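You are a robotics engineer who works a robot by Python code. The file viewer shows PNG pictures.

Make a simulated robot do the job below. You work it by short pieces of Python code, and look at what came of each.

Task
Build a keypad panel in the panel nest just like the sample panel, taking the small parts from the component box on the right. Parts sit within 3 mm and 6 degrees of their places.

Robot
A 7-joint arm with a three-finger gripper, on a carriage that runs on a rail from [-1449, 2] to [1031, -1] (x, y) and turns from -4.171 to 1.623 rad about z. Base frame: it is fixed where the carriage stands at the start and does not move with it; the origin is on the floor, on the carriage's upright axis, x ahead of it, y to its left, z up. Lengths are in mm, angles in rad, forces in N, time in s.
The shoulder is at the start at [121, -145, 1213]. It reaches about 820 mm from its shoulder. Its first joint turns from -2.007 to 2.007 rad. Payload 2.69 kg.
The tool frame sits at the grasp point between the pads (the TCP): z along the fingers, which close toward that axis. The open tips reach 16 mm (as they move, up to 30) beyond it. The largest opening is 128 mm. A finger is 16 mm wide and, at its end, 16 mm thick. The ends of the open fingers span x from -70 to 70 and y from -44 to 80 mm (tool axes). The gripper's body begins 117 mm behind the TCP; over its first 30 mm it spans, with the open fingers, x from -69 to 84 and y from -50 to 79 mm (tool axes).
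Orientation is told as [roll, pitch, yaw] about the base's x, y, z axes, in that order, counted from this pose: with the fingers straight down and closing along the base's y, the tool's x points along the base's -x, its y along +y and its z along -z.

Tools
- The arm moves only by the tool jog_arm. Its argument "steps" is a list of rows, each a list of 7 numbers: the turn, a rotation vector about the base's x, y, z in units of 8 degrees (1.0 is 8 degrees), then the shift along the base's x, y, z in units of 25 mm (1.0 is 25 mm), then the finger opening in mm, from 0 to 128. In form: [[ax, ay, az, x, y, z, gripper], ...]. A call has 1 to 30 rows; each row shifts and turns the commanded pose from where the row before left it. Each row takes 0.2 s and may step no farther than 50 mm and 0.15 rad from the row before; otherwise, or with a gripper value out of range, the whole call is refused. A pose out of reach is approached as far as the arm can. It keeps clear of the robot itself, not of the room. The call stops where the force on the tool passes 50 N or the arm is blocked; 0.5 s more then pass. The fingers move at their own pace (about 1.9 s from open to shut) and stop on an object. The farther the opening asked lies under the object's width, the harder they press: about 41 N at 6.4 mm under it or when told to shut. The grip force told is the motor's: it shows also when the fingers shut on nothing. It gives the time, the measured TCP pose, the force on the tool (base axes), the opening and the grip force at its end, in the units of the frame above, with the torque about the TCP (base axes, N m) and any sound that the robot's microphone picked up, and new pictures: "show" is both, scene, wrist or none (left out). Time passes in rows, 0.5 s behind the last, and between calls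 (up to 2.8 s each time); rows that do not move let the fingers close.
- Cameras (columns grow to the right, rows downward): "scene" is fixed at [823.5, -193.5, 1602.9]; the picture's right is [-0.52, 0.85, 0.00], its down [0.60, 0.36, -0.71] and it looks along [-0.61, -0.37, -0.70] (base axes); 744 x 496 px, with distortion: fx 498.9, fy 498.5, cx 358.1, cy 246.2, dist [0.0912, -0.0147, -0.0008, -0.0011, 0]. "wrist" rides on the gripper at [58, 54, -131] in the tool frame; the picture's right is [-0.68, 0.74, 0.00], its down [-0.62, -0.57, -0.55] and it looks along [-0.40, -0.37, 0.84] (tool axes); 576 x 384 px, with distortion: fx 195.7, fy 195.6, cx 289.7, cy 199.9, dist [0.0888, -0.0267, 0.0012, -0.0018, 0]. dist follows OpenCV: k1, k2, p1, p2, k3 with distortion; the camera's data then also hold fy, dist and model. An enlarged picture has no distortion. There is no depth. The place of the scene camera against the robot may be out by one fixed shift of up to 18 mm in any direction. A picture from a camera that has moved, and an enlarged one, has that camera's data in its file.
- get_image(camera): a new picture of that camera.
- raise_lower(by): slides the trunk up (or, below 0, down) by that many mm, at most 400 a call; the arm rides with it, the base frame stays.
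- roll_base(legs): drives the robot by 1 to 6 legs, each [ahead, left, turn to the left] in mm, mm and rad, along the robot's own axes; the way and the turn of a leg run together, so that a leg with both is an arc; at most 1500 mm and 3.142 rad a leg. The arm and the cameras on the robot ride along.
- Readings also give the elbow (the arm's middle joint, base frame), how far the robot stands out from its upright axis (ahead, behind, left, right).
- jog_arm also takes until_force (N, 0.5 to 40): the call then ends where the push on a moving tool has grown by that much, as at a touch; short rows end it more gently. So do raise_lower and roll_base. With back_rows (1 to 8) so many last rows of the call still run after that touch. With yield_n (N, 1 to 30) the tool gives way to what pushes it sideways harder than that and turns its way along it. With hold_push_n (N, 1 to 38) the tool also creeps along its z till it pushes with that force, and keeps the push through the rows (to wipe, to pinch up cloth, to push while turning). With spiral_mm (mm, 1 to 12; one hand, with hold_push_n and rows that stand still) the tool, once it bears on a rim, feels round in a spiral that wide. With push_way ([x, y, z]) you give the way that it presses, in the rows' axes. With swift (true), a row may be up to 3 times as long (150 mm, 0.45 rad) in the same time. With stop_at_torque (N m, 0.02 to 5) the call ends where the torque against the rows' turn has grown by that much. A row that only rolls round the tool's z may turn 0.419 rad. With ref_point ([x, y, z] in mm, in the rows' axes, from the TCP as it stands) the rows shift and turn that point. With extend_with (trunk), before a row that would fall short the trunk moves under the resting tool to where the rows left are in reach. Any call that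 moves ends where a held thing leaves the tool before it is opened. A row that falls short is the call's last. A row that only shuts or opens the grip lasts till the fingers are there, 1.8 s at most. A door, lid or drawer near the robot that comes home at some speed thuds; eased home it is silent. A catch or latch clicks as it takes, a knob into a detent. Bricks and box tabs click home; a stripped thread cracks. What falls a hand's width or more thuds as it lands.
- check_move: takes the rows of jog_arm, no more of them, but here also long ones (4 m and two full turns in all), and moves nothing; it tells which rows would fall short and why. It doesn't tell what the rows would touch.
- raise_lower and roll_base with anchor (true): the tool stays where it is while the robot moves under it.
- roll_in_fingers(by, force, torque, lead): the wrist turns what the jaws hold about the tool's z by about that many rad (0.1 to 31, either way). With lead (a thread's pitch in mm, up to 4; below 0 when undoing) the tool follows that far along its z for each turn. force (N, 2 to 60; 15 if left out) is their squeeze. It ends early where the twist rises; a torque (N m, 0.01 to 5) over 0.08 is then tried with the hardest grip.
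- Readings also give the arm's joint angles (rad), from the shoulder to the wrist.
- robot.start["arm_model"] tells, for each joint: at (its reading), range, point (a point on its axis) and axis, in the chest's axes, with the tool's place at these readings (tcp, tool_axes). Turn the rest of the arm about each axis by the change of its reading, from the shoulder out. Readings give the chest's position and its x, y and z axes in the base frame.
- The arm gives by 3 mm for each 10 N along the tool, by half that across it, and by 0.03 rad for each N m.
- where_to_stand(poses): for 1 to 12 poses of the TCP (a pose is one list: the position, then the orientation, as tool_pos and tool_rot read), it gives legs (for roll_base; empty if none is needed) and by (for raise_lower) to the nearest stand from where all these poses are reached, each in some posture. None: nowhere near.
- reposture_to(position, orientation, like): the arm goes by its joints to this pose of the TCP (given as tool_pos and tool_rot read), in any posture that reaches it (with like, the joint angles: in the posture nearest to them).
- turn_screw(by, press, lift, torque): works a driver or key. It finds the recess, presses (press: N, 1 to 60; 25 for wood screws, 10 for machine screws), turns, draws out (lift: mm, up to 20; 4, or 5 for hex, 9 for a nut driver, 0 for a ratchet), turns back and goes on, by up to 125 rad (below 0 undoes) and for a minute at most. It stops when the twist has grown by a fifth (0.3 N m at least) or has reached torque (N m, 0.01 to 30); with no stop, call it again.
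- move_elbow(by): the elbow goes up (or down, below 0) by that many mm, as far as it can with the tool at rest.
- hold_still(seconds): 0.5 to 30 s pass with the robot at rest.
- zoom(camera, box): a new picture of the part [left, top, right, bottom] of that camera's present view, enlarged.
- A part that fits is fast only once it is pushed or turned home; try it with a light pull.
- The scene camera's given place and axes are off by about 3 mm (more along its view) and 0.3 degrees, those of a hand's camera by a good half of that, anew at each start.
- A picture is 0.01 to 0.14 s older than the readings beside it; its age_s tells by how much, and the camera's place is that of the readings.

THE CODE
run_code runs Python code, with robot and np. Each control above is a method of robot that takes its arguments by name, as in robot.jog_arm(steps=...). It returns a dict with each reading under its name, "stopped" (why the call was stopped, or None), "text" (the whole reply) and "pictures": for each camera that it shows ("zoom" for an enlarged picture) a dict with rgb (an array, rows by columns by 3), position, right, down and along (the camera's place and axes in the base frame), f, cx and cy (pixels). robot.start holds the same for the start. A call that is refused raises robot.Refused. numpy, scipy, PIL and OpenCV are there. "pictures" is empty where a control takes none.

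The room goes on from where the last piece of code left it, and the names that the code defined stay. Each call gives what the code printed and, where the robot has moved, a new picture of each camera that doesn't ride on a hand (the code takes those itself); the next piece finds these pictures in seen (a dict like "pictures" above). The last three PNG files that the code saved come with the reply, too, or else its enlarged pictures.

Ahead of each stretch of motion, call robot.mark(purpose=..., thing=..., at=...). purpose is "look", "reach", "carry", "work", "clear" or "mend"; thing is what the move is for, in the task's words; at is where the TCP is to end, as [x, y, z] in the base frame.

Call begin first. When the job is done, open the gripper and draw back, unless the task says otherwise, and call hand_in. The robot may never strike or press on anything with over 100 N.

Request:
begin()

```text
The code runs in /workdir/runs/start0.
clock: 0.0
tool_pos: [-28.7, -425.4, 1135.5]
tool_rot: [-0.001, -0.001, 0.0]
force: [-0.3, -0.9, 0.5]
ft_torque: [-0.04, -0.01, 0.02]
width: 128.1
grasp_force: 0.3
joint angles: [1.175, 0.88, 0.229, 1.876, -0.335, 1.218, -2.389]
elbow: [75.0, -232.2, 1504.1]
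trunk travel left (down, up): [-850.0, 140.0]
robot x, y, heading: [-0.8, -2.2, -0.002]
stands out: [1242.0, 1659.0, 219.0, 486.0]
chest position: [0.1, -0.1, 1233.2]
chest axes: [[1.0, 0.0, 0.0], [0.0, 1.0, 0.0], [0.0, 0.0, 1.0]]
at 0 s; pictures: scene
```

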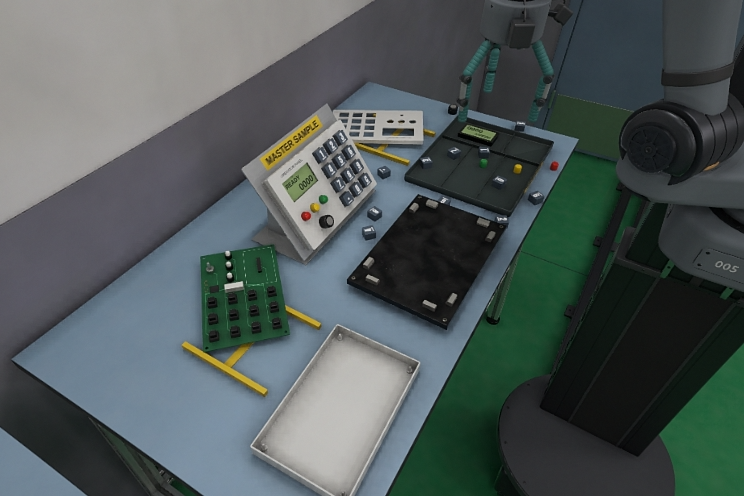

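```python
from PIL import Image
import json
print({k:(v if k!='pictures' else None) for k,v in robot.start.items()})
p=robot.start['pictures']['scene']
print({k:v for k,v in p.items() if k!='rgb'})
def save(p,name):
    Image.fromarray(p['rgb']).save(name)
r=robot.zoom(camera='scene',box=[230,90,400,270]); save(r['pictures']['zoom'],'a1.png'); print({k:v for k,v in r['pictures']['zoom'].items() if k!='rgb'}, r['pictures']['zoom']['rgb'].shape)
r=robot.zoom(camera='scene',box=[395,95,575,235]); save(r['pictures']['zoom'],'a2.png')
r=robot.get_image(camera='wrist'); save(r['pictures']['wrist'],'a3.png'); print({k:v for k,v in r['pictures']['wrist'].items() if k!='rgb'})
```

```text
{'stopped': None, 'text': 'clock: 0.0\ntool_pos: [-28.7, -425.4, 1135.5]\ntool_rot: [-0.001, -0.001, 0.0]\nforce: [-0.3, -0.9, 0.5]\nft_torque: [-0.04, -0.01, 0.02]\nwidth: 128.1\ngrasp_force: 0.3\njoint angles: [1.175, 0.88, 0.229, 1.876, -0.335, 1.218, -2.389]\nelbow: [75.0, -232.2, 1504.1]\ntrunk travel left (down, up): [-850.0, 140.0]\nrobot x, y, heading: [-0.8, -2.2, -0.002]\nstands out: [1242.0, 1659.0, 219.0, 486.0]\nchest position: [0.1, -0.1, 1233.2]\nchest axes: [[1.0, 0.0, 0.0], [0.0, 1.0, 0.0], [0.0, 0.0, 1.0]]', 'clock': 0.0, 'tool_pos': [-28.7, -425.4, 1135.5], 'tool_rot': [-0.001, -0.001, 0.0], 'force': [-0.3, -0.9, 0.5], 'ft_torque': [-0.04, -0.01, 0.02], 'width': 128.1, 'grasp_force': 0.3, 'joint angles': [1.175, 0.88, 0.229, 1.876, -0.335, 1.218, -2.389], 'elbow': [75.0, -232.2, 1504.1], 'trunk travel left (down, up)': [-850.0, 140.0], 'robot x, y, heading': [-0.8, -2.2, -0.002], 'stands out': [1242.0, 1659.0, 219.0, 486.0], 'chest position': [0.1, -0.1, 1233.2], 'chest axes': [[1.0, 0.0, 0.0], [0.0, 1.0, 0.0], [0.0, 0.0, 1.0]], 'pictures': None, 'arm_model': {'at': [1.17496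, 0.8793, 0.22916, 1.87588, -0.3358, 1.21789, -2.3897], 'range': [[-1.95477, 1.95477], [-2.35619, 2.35619], [-0.31416, 2.70526], [0.03491, 2.56563], [-2.86234, 2.86234], [-2.86234, 2.86234], [-3.00197, 3.00197]], 'point': [[60.0, 0.0, -100.0], [120.5, -144.9, -20.0], [120.5, -144.9, 0.0], [74.3, -232.9, 271.7], [36.1, -305.6, 264.0], [-27.3, -426.3, 183.3], [-27.3, -426.3, 113.3]], 'axis': [[0.0, 0.0, -1.0], [0.0, 0.0, -1.0], [0.8853, -0.465, 0.0], [0.8853, -0.465, 0.0], [-0.4002, -0.762, -0.5092], [0.5912, -0.6326, -0.5003], [-0.0003, -0.0001, -1.0]], 'slides': [False, False, False, False, False, False, False], 'tcp': [-27.4, -426.4, -96.7], 'tool_axes': [[-1.0, 0.0001, 0.0003], [0.0001, 1.0, -0.0001], [-0.0003, -0.0001, -1.0]]}}
{'position': array([ 823.5, -193.5, 1602.9]), 'right': array([-0.519 ,  0.8548,  0.    ]), 'down': array([ 0.5992,  0.3638, -0.7132]), 'along': array([-0.6096, -0.3701, -0.701 ]), 'f': 498.9, 'cx': 358.1, 'cy': 246.2, 'fy': 498.5, 'dist': array([ 0.0912, -0.0147, -0.0008, -0.0011,  0.    ]), 'model': 'radial', 'age_s': 0.102}
{'position': array([ 823.5, -193.5, 1602.9]), 'right': array([-0.519 ,  0.8548,  0.    ]), 'down': array([ 0.5992,  0.3638, -0.7132]), 'along': array([-0.6096, -0.3701, -0.701 ]), 'f': 1396.8, 'cx': 491.3, 'cy': 433.4, 'age_s': 0.102} (500, 744, 3)
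{'position': array([ -85.4, -372.9, 1267.5]), 'right': array([6.767e-01, 7.362e-01, 1.000e-04]), 'down': array([ 0.6159, -0.5662,  0.5478]), 'along': array([ 0.4034, -0.3707, -0.8366]), 'f': 195.7, 'cx': 289.7, 'cy': 199.9, 'fy': 195.6, 'dist': array([ 0.0888, -0.0267,  0.0012, -0.0018,  0.    ]), 'model': 'radial', 'age_s': 0.103}
at 0 s; pictures: a1.png, a2.png, a3.png
```

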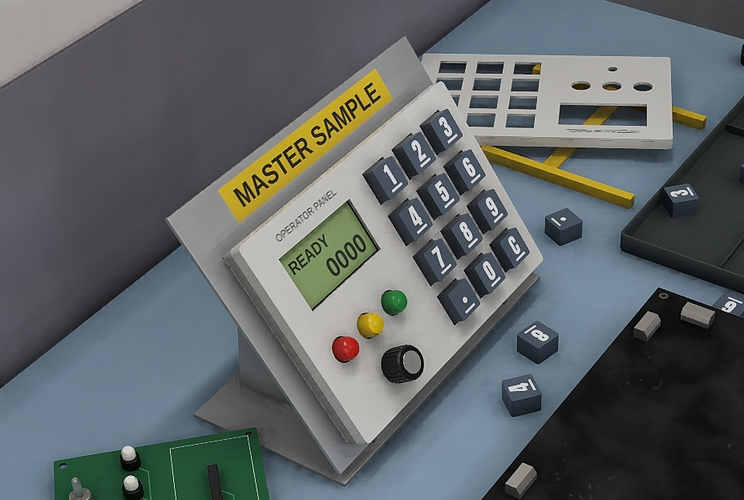

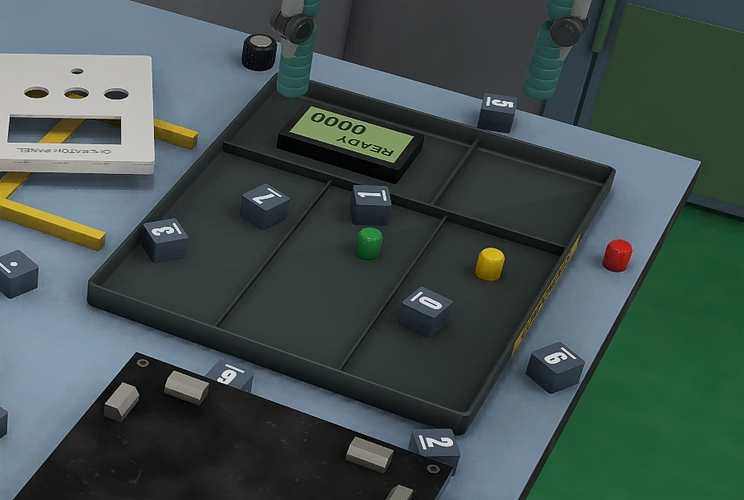

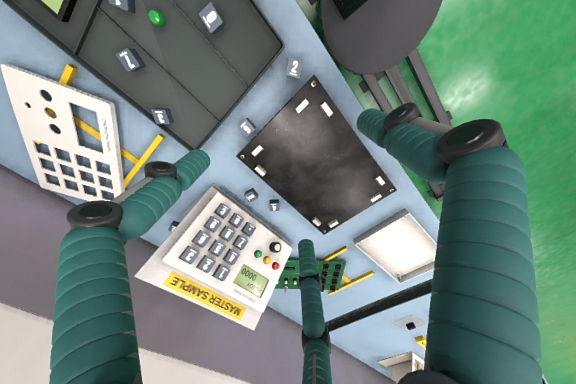

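```python
r=robot.zoom(camera='scene',box=[170,235,335,405]); save(r['pictures']['zoom'],'a1.png')
r=robot.zoom(camera='scene',box=[335,185,525,335]); save(r['pictures']['zoom'],'a2.png')
r=robot.zoom(camera='scene',box=[235,315,435,496]); save(r['pictures']['zoom'],'a3.png')
```

```text
at 0 s; pictures: a1.png, a2.png, a3.png
```

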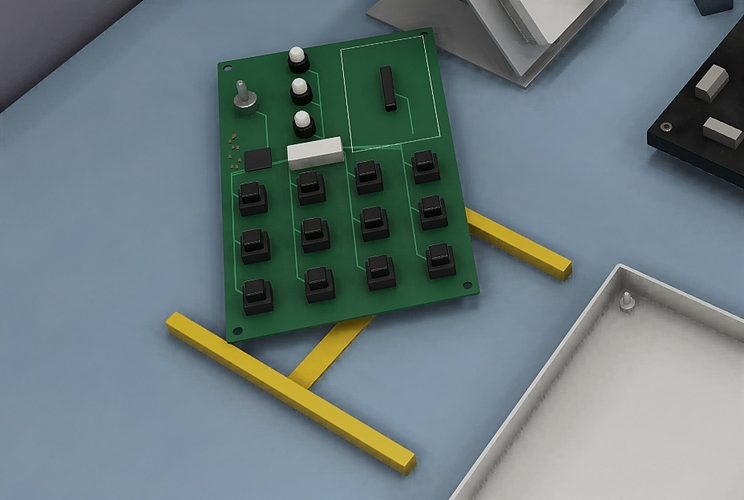

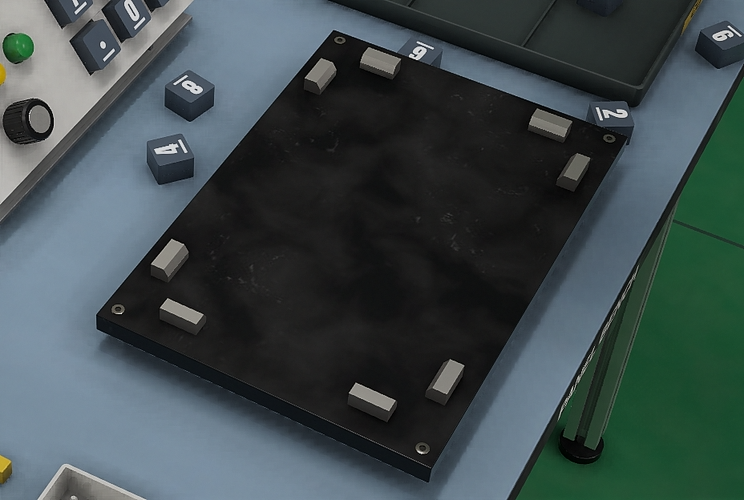

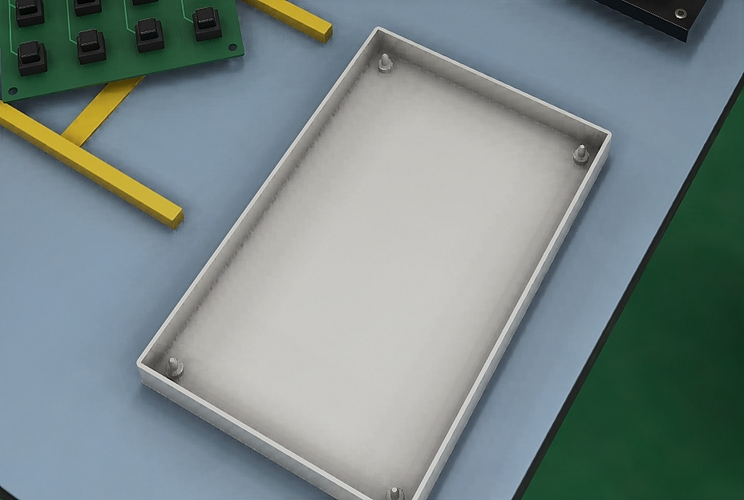

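```python
import cv2
def Z(cam,box,name=None):
    r=robot.zoom(camera=cam,box=[float(b) for b in box]); p=r['pictures']['zoom']
    if name: save(p,name)
    return p
zs={}
zs['cover']=Z('scene',[320,95,444,178],'a1.png')
zs['samp1']=Z('scene',[270,175,394,258],'a2.png')
zs['samp2']=Z('scene',[265,115,389,198],'a3.png')
for k in zs: print(k,{kk:v for kk,v in zs[k].items() if kk!='rgb'}, zs[k]['rgb'].shape)
```

```text
cover {'position': array([ 823.5, -193.5, 1602.9]), 'right': array([-0.519 ,  0.8548,  0.    ]), 'down': array([ 0.5992,  0.3638, -0.7132]), 'along': array([-0.6096, -0.3701, -0.701 ]), 'f': 3003.3, 'cx': 228.6, 'cy': 906.1, 'age_s': 0.102} (500, 744, 3)
samp1 {'position': array([ 823.5, -193.5, 1602.9]), 'right': array([-0.519 ,  0.8548,  0.    ]), 'down': array([ 0.5992,  0.3638, -0.7132]), 'along': array([-0.6096, -0.3701, -0.701 ]), 'f': 3001.4, 'cx': 527.9, 'cy': 428.3, 'age_s': 0.102} (500, 744, 3)
samp2 {'position': array([ 823.5, -193.5, 1602.9]), 'right': array([-0.519 ,  0.8548,  0.    ]), 'down': array([ 0.5992,  0.3638, -0.7132]), 'along': array([-0.6096, -0.3701, -0.701 ]), 'f': 3005.3, 'cx': 558.1, 'cy': 787.5, 'age_s': 0.102} (500, 744, 3)
at 0 s; pictures: a1.png, a2.png, a3.png
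```

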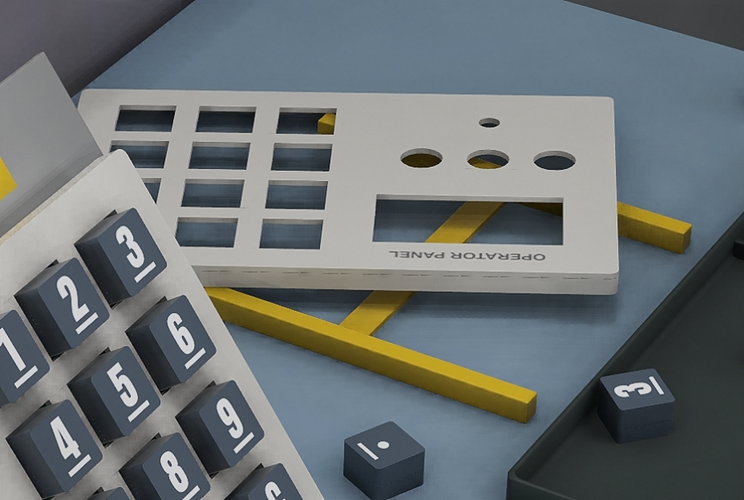

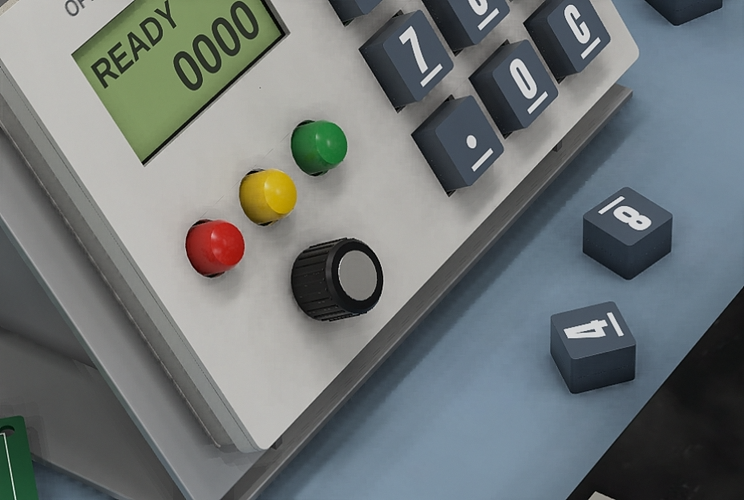

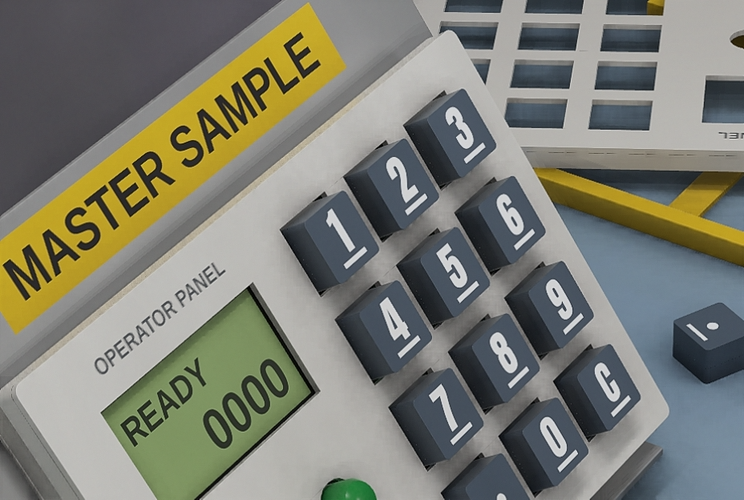

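```python
zs['w1']=Z('wrist',[0,50,192,230],'a1.png')
zs['w2']=Z('wrist',[130,160,322,330],'a2.png')
zs['w3']=Z('wrist',[30,0,310,170],'a3.png')
for k in ['w1','w2','w3']: print(k,{kk:v for kk,v in zs[k].items() if kk!='rgb'}, zs[k]['rgb'].shape)
```

```text
w1 {'position': array([ -85.4, -372.9, 1267.5]), 'right': array([6.767e-01, 7.362e-01, 1.000e-04]), 'down': array([ 0.6159, -0.5662,  0.5478]), 'along': array([ 0.4034, -0.3707, -0.8366]), 'f': 436.7, 'cx': 676.2, 'cy': 318.3, 'age_s': 0.103} (384, 576, 3)
w2 {'position': array([ -85.4, -372.9, 1267.5]), 'right': array([6.767e-01, 7.362e-01, 1.000e-04]), 'down': array([ 0.6159, -0.5662,  0.5478]), 'along': array([ 0.4034, -0.3707, -0.8366]), 'f': 454.2, 'cx': 427.0, 'cy': 92.1, 'age_s': 0.103} (384, 576, 3)
w3 {'position': array([ -85.4, -372.9, 1267.5]), 'right': array([6.767e-01, 7.362e-01, 1.000e-04]), 'down': array([ 0.6159, -0.5662,  0.5478]), 'along': array([ 0.4034, -0.3707, -0.8366]), 'f': 425.2, 'cx': 531.8, 'cy': 428.6, 'age_s': 0.103} (384, 576, 3)
at 0 s; pictures: a1.png, a2.png, a3.png
```

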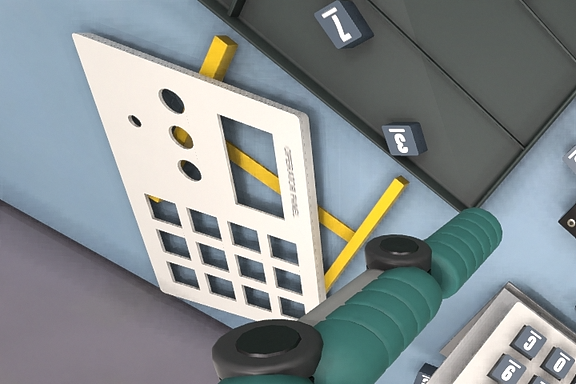

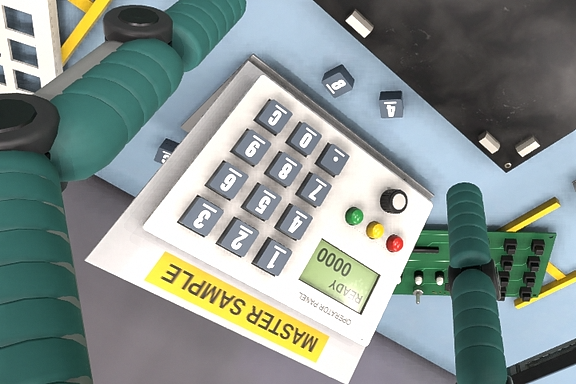

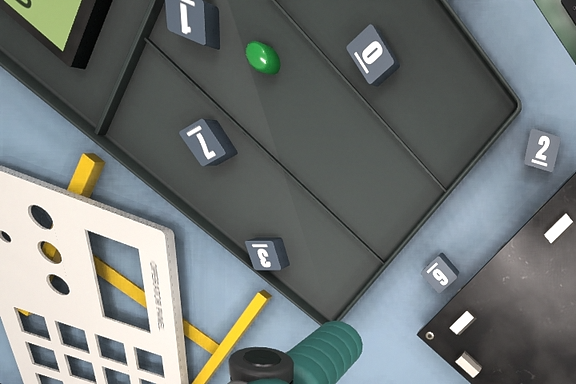

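```python
def ray(p,u,v):
    f=p['f']; fy=p.get('fy',f)
    if 'dist' in p and p['dist'] is not None:
        K=np.array([[f,0,p['cx']],[0,fy,p['cy']],[0,0,1.]])
        xy=cv2.undistortPointsIter(np.array([[[u,v]]],float),K,np.array(p['dist'],float),None,None,(cv2.TERM_CRITERIA_COUNT|cv2.TERM_CRITERIA_EPS,50,1e-10))[0,0]
    else: xy=np.array([(u-p['cx'])/f,(v-p['cy'])/fy])
    d=p['right']*xy[0]+p['down']*xy[1]+p['along']
    return np.array(p['position'],float),d/np.linalg.norm(d)
def onz(p,u,v,z):
    o,d=ray(p,u,v); return o+d*(z-o[2])/d[2]
def proj(p,X):
    X=np.atleast_2d(np.array(X,float))-p['position']
    x=X@p['right']/(X@p['along']); y=X@p['down']/(X@p['along'])
    if 'dist' in p and p['dist'] is not None:
        k1,k2,p1,p2,k3=p['dist']; r2=x*x+y*y; s=1+k1*r2+k2*r2**2+k3*r2**3
        x,y=x*s+2*p1*x*y+p2*(r2+2*x*x), y*s+p1*(r2+2*y*y)+2*p2*x*y
    return np.stack([p['cx']+p['f']*x,p['cy']+p.get('fy',p['f'])*y],1)
def tri(*obs):
    A=np.zeros((3,3));b=np.zeros(3);R=[]
    for p,u,v in obs:
        o,d=ray(p,u,v);M=np.eye(3)-np.outer(d,d);A+=M;b+=M@o;R.append((o,M))
    X=np.linalg.solve(A,b)
    return X,[round(float(np.linalg.norm(M@(X-o))),2) for o,M in R]
np.set_printoptions(precision=2,suppress=True,linewidth=160)
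zs['tray']=Z('scene',[395,95,575,235]); zs['nest']=Z('scene',[335,185,525,335]); zs['pcb']=Z('scene',[170,235,335,405]); zs['base']=Z('scene',[235,315,435,496])
S0=robot.get_image(camera='scene')['pictures']['scene']; W0=robot.get_image(camera='wrist')['pictures']['wrist']
print('7',tri((zs['tray'],265,199),(zs['w3'],203,141)))
print('0',tri((zs['tray'],427,302),(zs['w3'],371,54)))
print('3',tri((zs['tray'],164,232),(zs['w3'],263,254)))
print('2',tri((zs['tray'],435,441),(zs['w3'],542,150)))
print('8',tri((zs['samp1'],627,215),(zs['w2'],337,84)))
print('4',tri((zs['samp1'],593,326),(zs['w2'],391,108)))
print('nest screw',tri((zs['nest'],340,40),(zs['w3'],430,336)))
print('cover hole',tri((zs['cover'],489,122),(zs['w1'],135,121)))
print('cover hole',tri((zs['cover'],488,159),(zs['w1'],181,137)))
print('cover corner',tri((zs['cover'],613,98),(zs['w1'],73,34)))
print('cover corner',tri((zs['cover'],617,273),(zs['w1'],302,113)))
print('yellow end',tri((zs['cover'],688,227),(zs['w1'],222,38)))
```

```text
7 (array([-269.65, -561.95,  852.03]), [2.41, 2.41])
0 (array([-210.46, -416.93,  851.57]), [3.38, 3.38])
3 (array([-193.84, -607.33,  851.24]), [1.95, 1.95])
2 (array([ -80.36, -363.34,  846.08]), [3.29, 3.29])
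8 (array([  43.17, -623.56,  845.56]), [1.57, 1.57])
4 (array([ 105.63, -602.37,  846.2 ]), [1.65, 1.65])
nest screw (array([ -39.94, -550.15,  860.55]), [2.84, 2.84])
cover hole (array([-356.57, -762.9 ,  854.59]), [0.89, 0.89])
cover hole (array([-324.56, -746.88,  855.7 ]), [1.17, 1.17])
cover corner (array([-404.39, -720.55,  857.65]), [1.78, 1.78])
cover corner (array([-258.69, -646.49,  860.71]), [0.18, 0.18])
yellow end (array([-330.62, -644.53,  848.  ]), [1.05, 1.05])
at 0 s; pictures: 015_zoom.png, 016_zoom.png, 017_zoom.png
```

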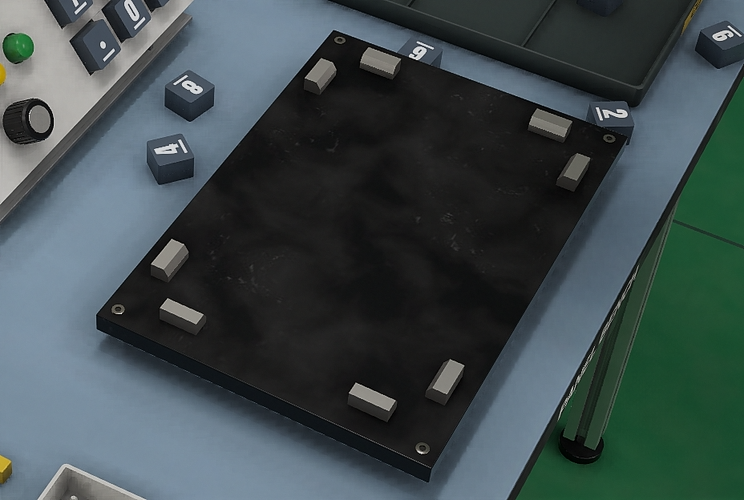

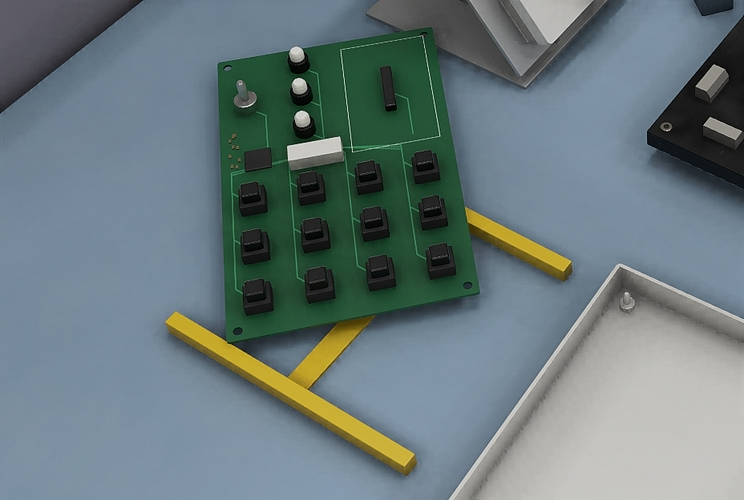

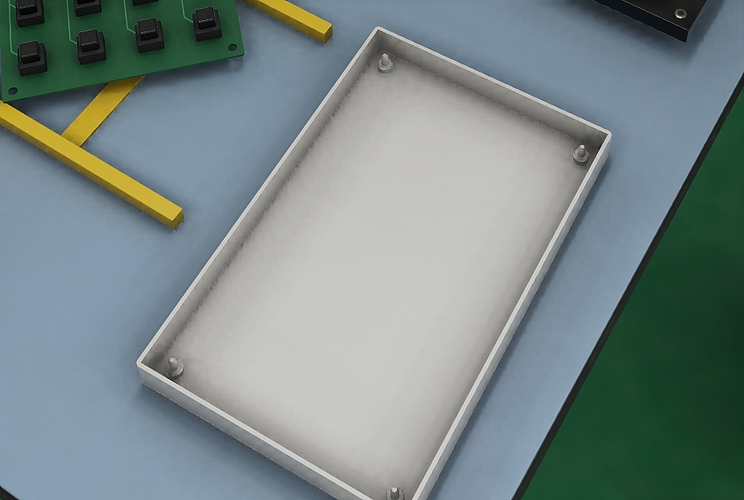

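```python
def ortho(p,z,x0,x1,y0,y1,s):
    # operator view: picture right = -x, picture down = +y
    xs=np.arange(x1,x0,-1/s); ys=np.arange(y0,y1,1/s)
    XX,YY=np.meshgrid(xs,ys)
    uv=proj(p,np.stack([XX.ravel(),YY.ravel(),np.full(XX.size,z)],1)).astype(np.float32)
    return cv2.remap(p['rgb'],uv[:,0].reshape(XX.shape),uv[:,1].reshape(XX.shape),cv2.INTER_CUBIC)
im=ortho(S0,850,-500,800,-950,-250,1.0)
for x in range(-500,800,100):
    cv2.line(im,(800-x,0),(800-x,700),(255,255,0),1); cv2.putText(im,str(x),(800-x+2,12),0,0.4,(255,0,0))
for y in range(-900,-250,100):
    cv2.line(im,(0,y+950),(1300,y+950),(255,255,0),1); cv2.putText(im,str(y),(2,y+950-2),0,0.4,(255,0,0))
Image.fromarray(im).save('a1.png')
def meas(p,pts,z):
    P=np.array([onz(p,u,v,z) for u,v in pts]); 
    print(P); d=np.roll(P,-1,0)-P; print(' len',np.linalg.norm(d,axis=1),' ang',np.degrees(np.arctan2(d[:,1],d[:,0])),'c',P.mean(0)); return P
print('nest');meas(zs['nest'],[(334,30),(627,136),(431,467),(96,317)],858)
print('pcb');meas(zs['pcb'],[(218,62),(434,28),(480,293),(227,341)],850)
print('base');meas(zs['base'],[(377,26),(612,133),(412,520),(137,365)],855)
print('cover');meas(zs['cover'],[(82,90),(613,97),(618,273),(20,262)],856)
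```

```text
nest
[[ -49.59 -556.9   858.  ]
 [ -49.55 -340.09  858.  ]
 [ 267.32 -340.46  858.  ]
 [ 269.77 -556.4   858.  ]]
 len [216.81 316.87 215.96 319.36]  ang [  89.99   -0.07  -89.35 -179.91] c [ 109.49 -448.46  858.  ]
pcb
[[ 364.88 -857.59  850.  ]
 [ 257.49 -747.55  850.  ]
 [ 428.25 -578.14  850.  ]
 [ 535.01 -686.86  850.  ]]
 len [153.76 240.54 152.38 241.03]  ang [ 134.3    44.77  -45.52 -134.9 ] c [ 396.41 -717.54  850.  ]
base
[[ 368.01 -515.27  855.  ]
 [ 361.05 -348.6   855.  ]
 [ 613.61 -335.1   855.  ]
 [ 623.75 -503.32  855.  ]]
 len [166.81 252.92 168.52 256.02]  ang [  92.39    3.06  -86.55 -177.32] c [ 491.61 -425.57  855.  ]
cover
[[-276.66 -945.53  856.  ]
 [-405.71 -720.    856.  ]
 [-265.95 -649.19  856.  ]
 [-133.3  -885.14  856.  ]]
 len [259.84 156.67 270.68 155.57]  ang [ 119.78   26.87  -60.65 -157.16] c [-270.4  -799.96  856.  ]
at 0 s; pictures: a1.png
```

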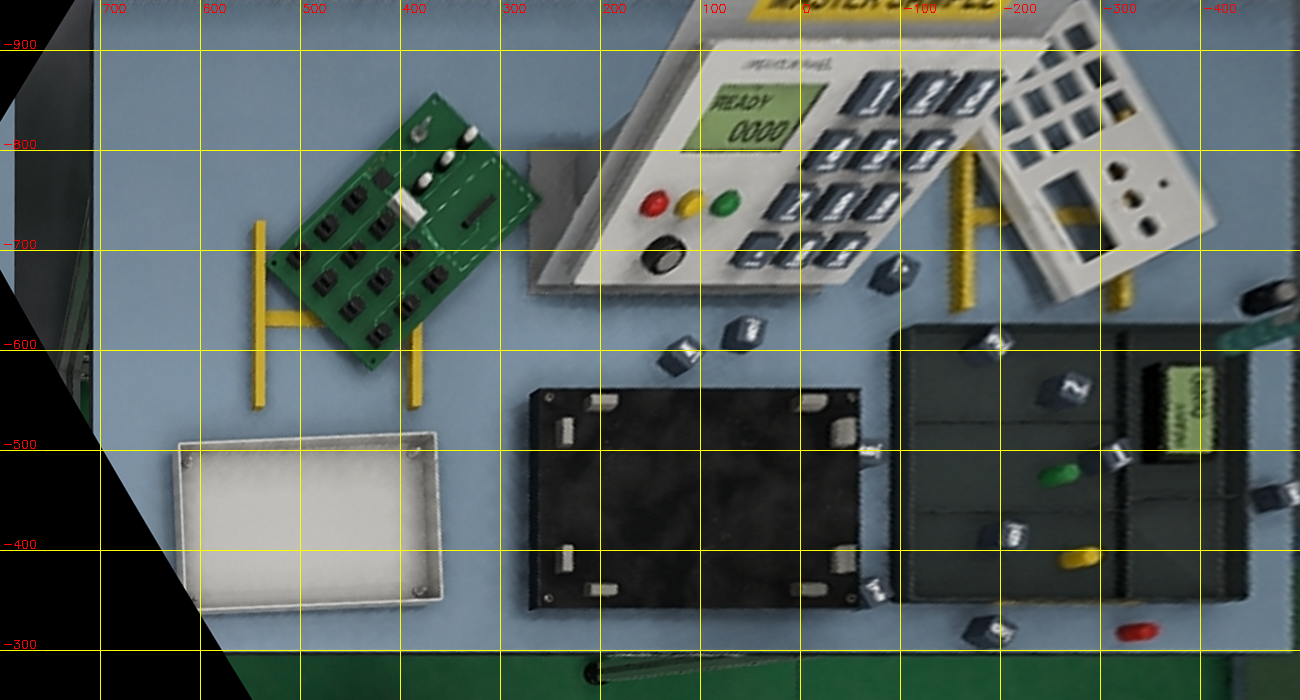

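```python
zs['grip']=Z('scene',[420,0,600,130],'a1.png')
zs['pcb1']=Z('scene',[185,240,309,323],'a2.png')
zs['pcb2']=Z('scene',[180,295,304,378],'a3.png')
```

```text
at 0 s; pictures: a1.png, a2.png, a3.png
```

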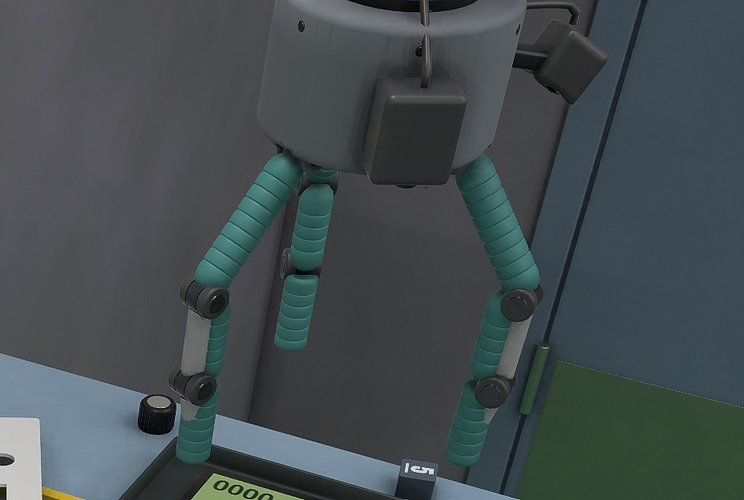

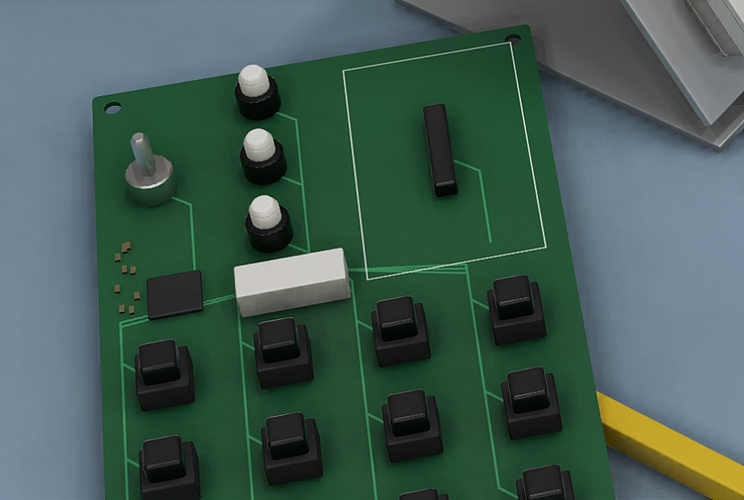

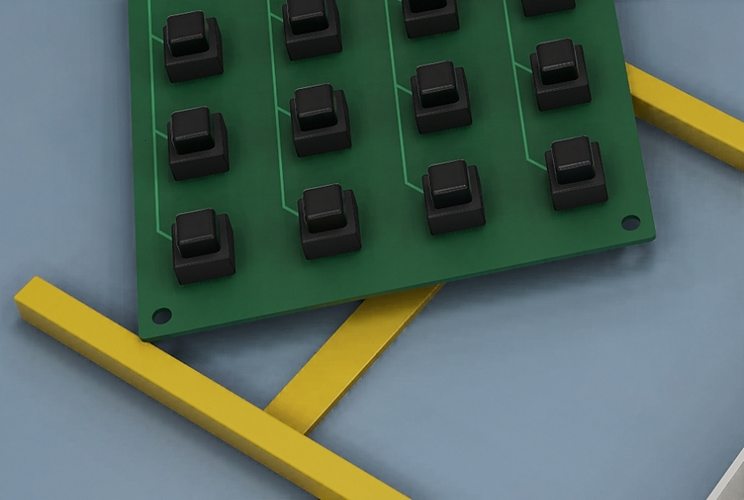

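```python
tcp=np.array([-28.7,-425.4,1135.5])
tips=np.array([[0,72,-16],[62.4,-36,-16],[-62.4,-36,-16]])+tcp
print(proj(zs['grip'],tips))
print(proj(W0,tips))
zs['f1']=Z('scene',[450,60,560,133],'a1.png')
print(proj(zs['f1'],tips))
im=Image.fromarray(W0['rgb']).resize((1152,768),Image.LANCZOS); im.save('a2.png')
```

```text
[[440.92 467.67]
 [173.93 464.62]
 [271.91 354.29]]
[[365.23 117.94]
 [304.5  240.6 ]
 [200.19 155.32]]
[[520.84 426.19]
 [ 51.65 420.85]
 [223.82 226.96]]
at 0 s; pictures: a1.png, a2.png
```

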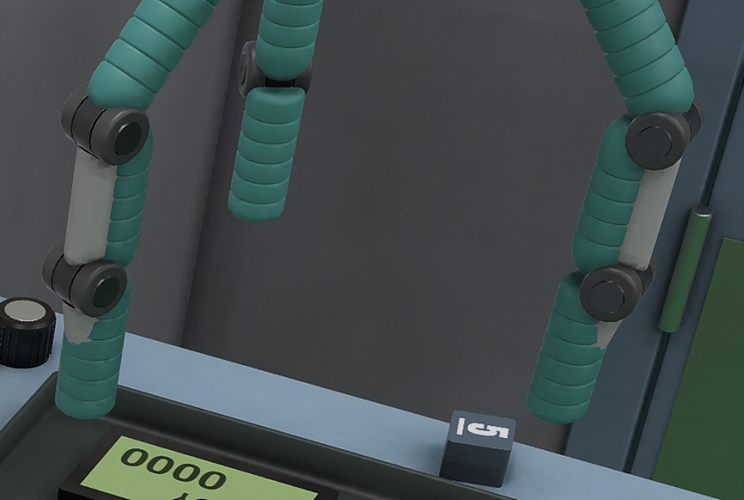

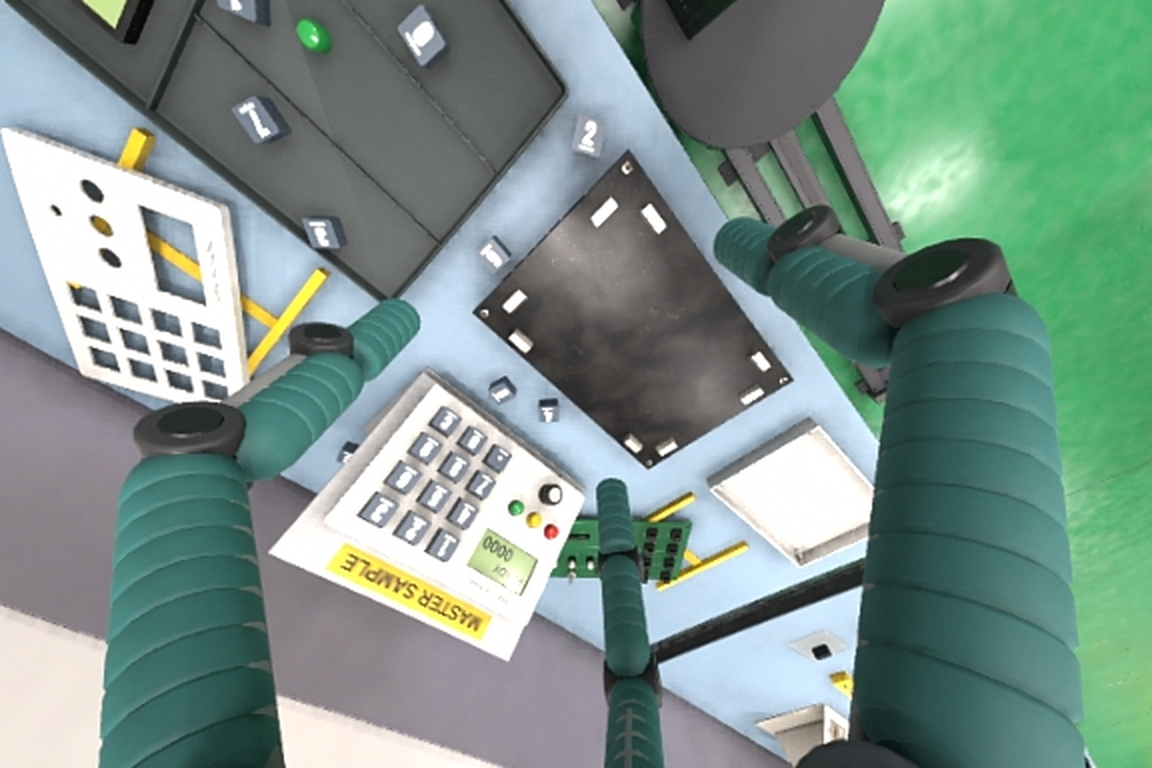

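```python
from scipy.optimize import least_squares
from scipy.spatial.transform import Rotation as Rot
R0=np.diag([-1.,1,-1])
def Rtool(rpy): return Rot.from_euler('xyz',rpy).as_matrix()@R0
def rpy_of(R): return Rot.from_matrix(R@R0.T).as_euler('xyz')
for k,b in dict(n1=[225,130,300,200],n2=[280,60,355,130],n3=[290,180,410,260],n4=[340,195,450,295]).items():
    zs[k]=Z('wrist',b)
im=np.vstack([np.hstack([zs['n1']['rgb'],zs['n2']['rgb']]),np.hstack([zs['n3']['rgb'],zs['n4']['rgb']])]); Image.fromarray(im).save('a1.png')
for pose in [[491,-345,860,0,0,0],[110,-370,880,0,0,0],[396,-745,860,0,0,0],[-270,-800,860,0,0,0],[-260,-720,860,0,0,0],[-60,-800,850,0,0,0],[-90,-680,850,0,0,0],[-460,-650,850,0,0,0]]:
    r=robot.where_to_stand(poses=[pose]); print(pose,r['text'])
```

```text
[491, -345, 860, 0, 0, 0] legs: []
by: 0.0
[110, -370, 880, 0, 0, 0] legs: []
by: 0.0
[396, -745, 860, 0, 0, 0] legs: None
by: None
[-270, -800, 860, 0, 0, 0] legs: None
by: None
[-260, -720, 860, 0, 0, 0] legs: None
by: None
[-60, -800, 850, 0, 0, 0] legs: None
by: None
[-90, -680, 850, 0, 0, 0] legs: [[-74.0, 0.1, 0.0], [0.0, 0.0, -0.524]]
by: -100.0
[-460, -650, 850, 0, 0, 0] legs: [[-449.0, 0.5, 0.0], [0.0, 0.0, -0.524]]
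by: -100.0
at 0 s; pictures: scene, a1.png
```

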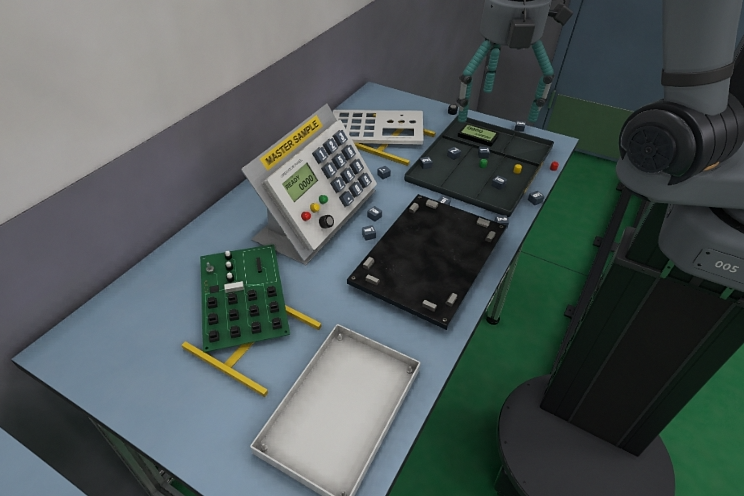

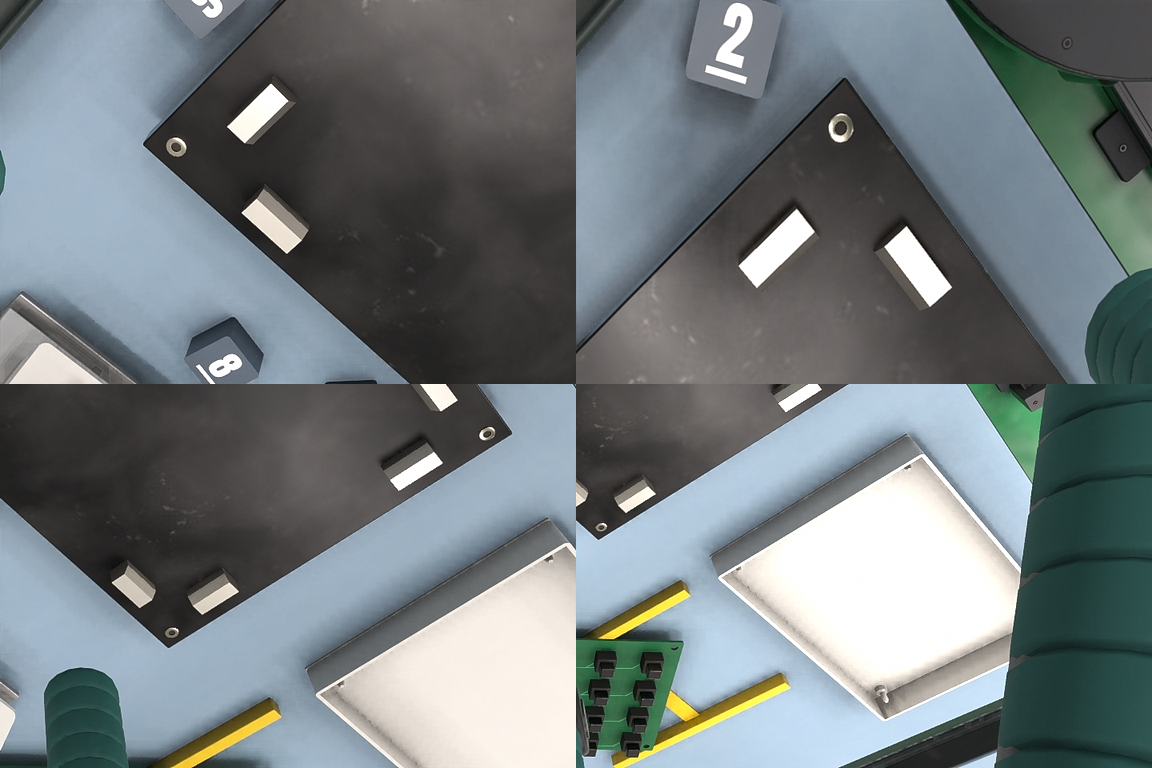

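```python
zs['sn1']=Z('scene',[400,185,524,268]); zs['sn2']=Z('scene',[340,255,464,338])
zs['sb1']=Z('scene',[310,315,434,398]); zs['sb2']=Z('scene',[240,413,364,496])
im=np.vstack([np.hstack([zs['sn1']['rgb'],zs['sn2']['rgb']]),np.hstack([zs['sb1']['rgb'],zs['sb2']['rgb']])]); Image.fromarray(im).save('a1.png')
print(im.shape)
```

```text
(1000, 1488, 3)
at 0 s; pictures: a1.png
```

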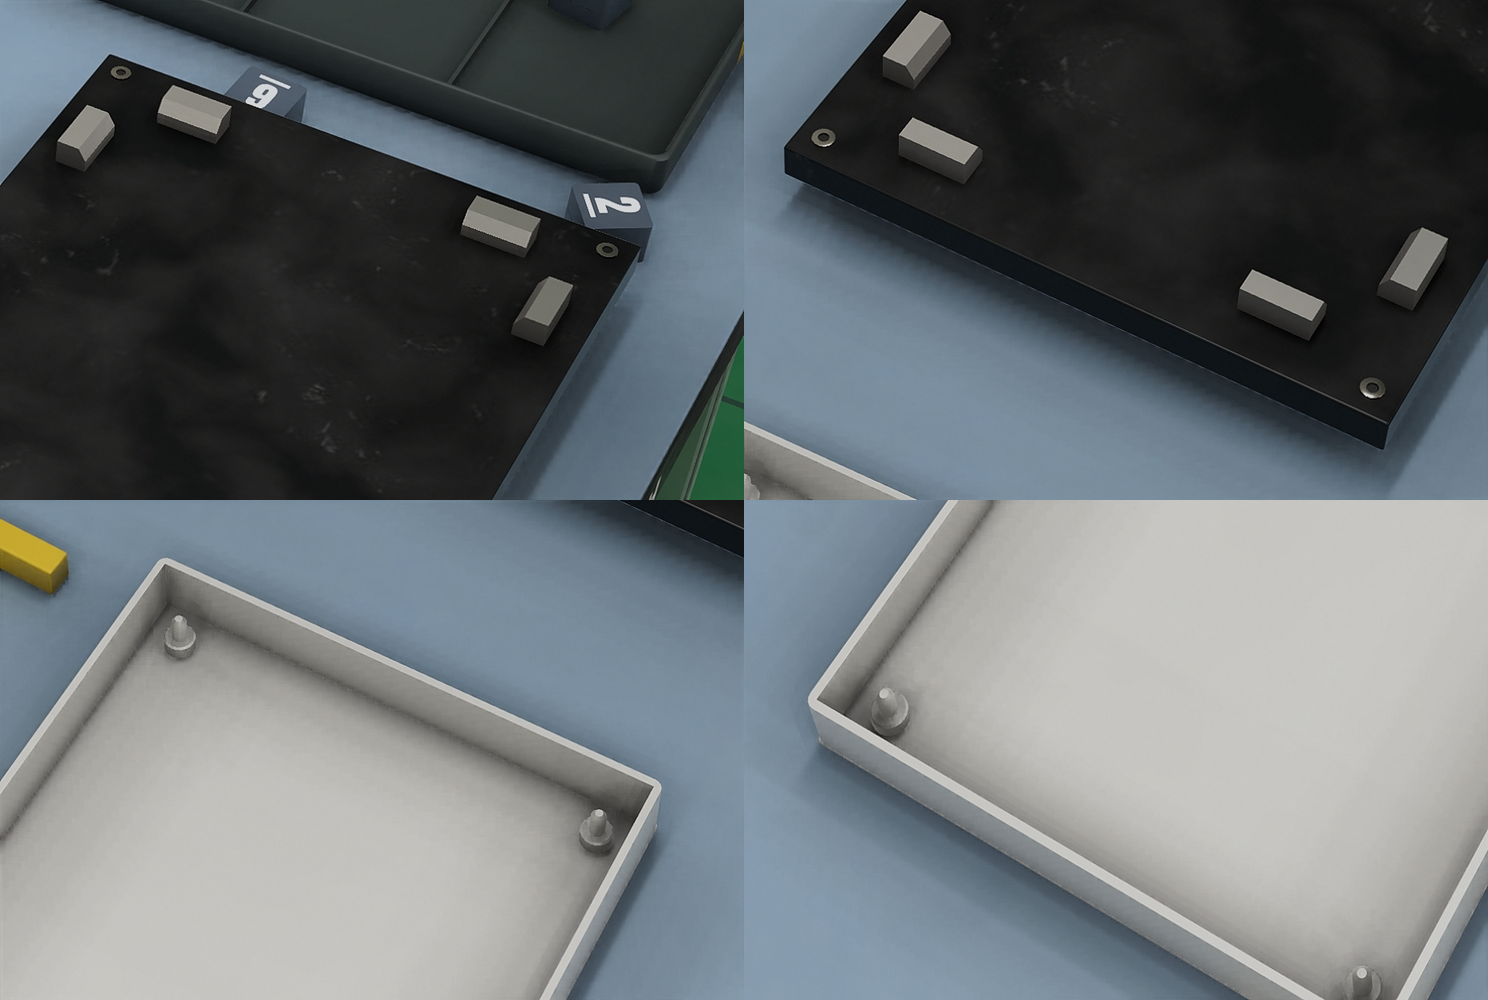

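```python
CAL=dict(ss=np.zeros(3),sr=np.zeros(3),ws=np.zeros(3),wr=np.zeros(3))
def is_scene(p): return np.linalg.norm(np.array(p['position'])-np.array([823.5,-193.5,1602.9]))<1
def corr(p,c=None):
    c=c or CAL
    q=dict(p); M=np.stack([p['right'],p['down'],p['along']],1).astype(float)
    U,_,Vt=np.linalg.svd(M); M=U@Vt
    if is_scene(p):
        q['position']=np.array(p['position'])+c['ss']; M=M@Rot.from_rotvec(c['sr']).as_matrix()
    else:
        q['position']=np.array(p['position'])+M@c['ws']; M=M@Rot.from_rotvec(c['wr']).as_matrix()
    q['right'],q['down'],q['along']=M.T
    return q
OBS=[] # (name,pic,u,v,sigma_px)
KNOWN={}
def ob(n,p,u,v,s=1.2): OBS.append((n,{k:x for k,x in p.items() if k!='rgb'},u,v,s))
ob('ns1',zs['sn1'],120.5,72.5); ob('ns2',zs['sn1'],607,250); ob('ns3',zs['sn2'],1372-744,387.5); ob('ns4',zs['sn2'],823.5-744,137.5)
ob('ns1',zs['n1'],176,147); ob('ns2',zs['n2'],841-576,128); ob('ns3',zs['n3'],487,434-384); ob('ns4',zs['n3'],171.5,633-384)
ob('nc1',zs['sn1'],109,54,2); ob('nc1',zs['n1'],144,145,2); ob('nc2',zs['sn1'],641,247,2); ob('nc2',zs['n2'],846-576,78,2)
ob('nc3',zs['sn2'],1387-744,424,2); ob('nc3',zs['n3'],512,433-384,2); ob('nc4',zs['sn2'],784-744,149,2); ob('nc4',zs['n3'],168,647-384,2)
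ob('bc1',zs['sb1'],164,561-500,2); ob('bc1',zs['n4'],721-576,579-384,1.5)
ob('bc2',zs['sb1'],658,787-500,2); ob('bc2',zs['n4'],922-576,455-384,1.5)
ob('bc4',zs['sb2'],812-744,702-500,2); ob('bc4',zs['n4'],886-576,718-384,1.5)
ob('k7',zs['tray'],265,199,2);ob('k7',zs['w3'],203,141,2)
ob('k0',zs['tray'],427,302,2);ob('k0',zs['w3'],371,54,2)
ob('k3',zs['tray'],164,232,2);ob('k3',zs['w3'],263,254,2)
ob('cvk',zs['cover'],489,122);ob('cvk',zs['w1'],135,121)
ob('cvy',zs['cover'],488,159);ob('cvy',zs['w1'],181,137)
ob('cvg',zs['cover'],421,158);ob('cvg',zs['w1'],189,170)
ob('cvr',zs['cover'],555,160);ob('cvr',zs['w1'],172,101)
for n,X,uv in zip(['t1','t2','t3'],tips,[(556,410),(85,404),(256,208)]):
    KNOWN[n]=(X,1.5); ob(n,zs['f1'],*uv,3)
LEVEL=[['ns1','ns2','ns3','ns4'],['nc1','nc2','nc3','nc4'],['bc1','bc2','bc4'],['k7','k0','k3']]
PTS={}
def bundle(verbose=True):
    names=sorted({o[0] for o in OBS if sum(q[0]==o[0] for q in OBS)>1 or o[0] in KNOWN})
    X0=[]
    for n in names:
        X0.append(KNOWN[n][0] if n in KNOWN else tri(*[(corr(o[1]),o[2],o[3]) for o in OBS if o[0]==n])[0])
    idx={n:i for i,n in enumerate(names)}; O=[o for o in OBS if o[0] in idx]
    def un(x): return dict(ss=x[0:3],sr=x[3:6]*1e-3,ws=x[6:9],wr=x[9:12]*1e-3),x[12:].reshape(-1,3)
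    def res(x):
        c,X=un(x); r=[c['ss']/12,c['sr']/0.004,c['ws']/1.5,c['wr']/0.003]; cache={}
        for n,p,u,v,s in O:
            key=(tuple(p['position']),tuple(p['along']),tuple(p['right']),p['f'],p['cx'],p['cy'])
            if key not in cache: cache[key]=corr(p,c)
            r.append((proj(cache[key],X[idx[n]])[0]-[u,v])/s)
        for n,(K,s) in KNOWN.items(): r.append((X[idx[n]]-K)/s)
        for L in LEVEL:
            z=np.array([X[idx[n],2] for n in L if n in idx]); r.append((z-z.mean())/0.2)
        return np.concatenate(r)
    x0=np.concatenate([CAL['ss'],CAL['sr']*1e3,CAL['ws'],CAL['wr']*1e3,np.ravel(X0)])
    s=least_squares(res,x0,loss='soft_l1'); c,X=un(s.x); CAL.update(c)
    for n in names: PTS[n]=X[idx[n]]
    if verbose:
        cov=np.linalg.inv(s.jac.T@s.jac); sd=np.sqrt(np.diag(cov))
        print('cal',s.x[:12],'\nsd ',sd[:12],'cost',s.cost)
        for n in names: print(n,X[idx[n]],[np.round(proj(corr(p),X[idx[n]])[0]-[u,v],1).tolist() for m,p,u,v,_ in O if m==n])
bundle()
```

```text
cal [ 7.   -4.76 -1.85 -0.78 -1.72  0.3   0.16 -0.21  0.63 -0.21  0.7   0.58] 
sd  [7.28 3.43 4.96 2.36 2.89 2.4  1.38 1.33 1.37 2.27 2.23 2.29] cost 3.971528384357626
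bc1 [ 372.1  -523.77  843.6 ] [[-0.4, 0.6], [-0.5, -1.4]]
bc2 [ 364.9  -357.05  843.55] [[-0.1, -0.5], [0.6, 0.4]]
bc4 [ 628.6  -512.41  843.56] [[0.6, 0.2], [-0.6, 2.3]]
cvg [-319.05 -790.08  839.33] [[-0.0, -0.0], [0.1, -0.1]]
cvk [-366.07 -777.68  839.24] [[0.1, 0.1], [-0.2, 0.2]]
cvr [-346.72 -731.85  842.06] [[-0.0, -0.0], [0.0, -0.0]]
cvy [-332.76 -760.82  840.8 ] [[-0.0, -0.0], [0.0, -0.0]]
k0 [-213.28 -421.93  839.43] [[0.2, 1.5], [-1.0, 0.1]]
k3 [-196.3  -616.17  839.42] [[0.5, -0.1], [-0.2, 0.6]]
k7 [-274.52 -570.24  839.42] [[0.7, -0.5], [-0.0, 0.7]]
nc1 [ -47.91 -566.72  849.06] [[-0.4, 0.6], [-0.2, -0.5]]
nc2 [ -47.94 -346.79  849.05] [[-0.1, 0.2], [-0.0, -0.1]]
nc3 [ 271.66 -347.27  849.05] [[0.3, 0.3], [-0.6, 0.3]]
nc4 [ 271.98 -566.24  849.02] [[0.1, -0.9], [1.2, 0.7]]
ns1 [ -38.63 -557.16  850.45] [[-0.4, -0.2], [0.3, -0.4]]
ns2 [ -38.46 -356.63  850.43] [[0.3, -0.2], [-0.0, 0.2]]
ns3 [ 262.33 -356.78  850.46] [[0.0, 0.1], [-0.2, -0.0]]
ns4 [ 262.13 -556.95  850.45] [[-0.3, -0.3], [0.6, -0.6]]
t1 [ -28.72 -353.11 1119.44] [[-0.3, -0.1]]
t2 [  33.7  -461.53 1119.56] [[0.1, 0.1]]
t3 [ -91.4  -461.51 1120.18] [[-0.1, 0.8]]
at 0 s; pictures: none, as the robot has not moved
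```

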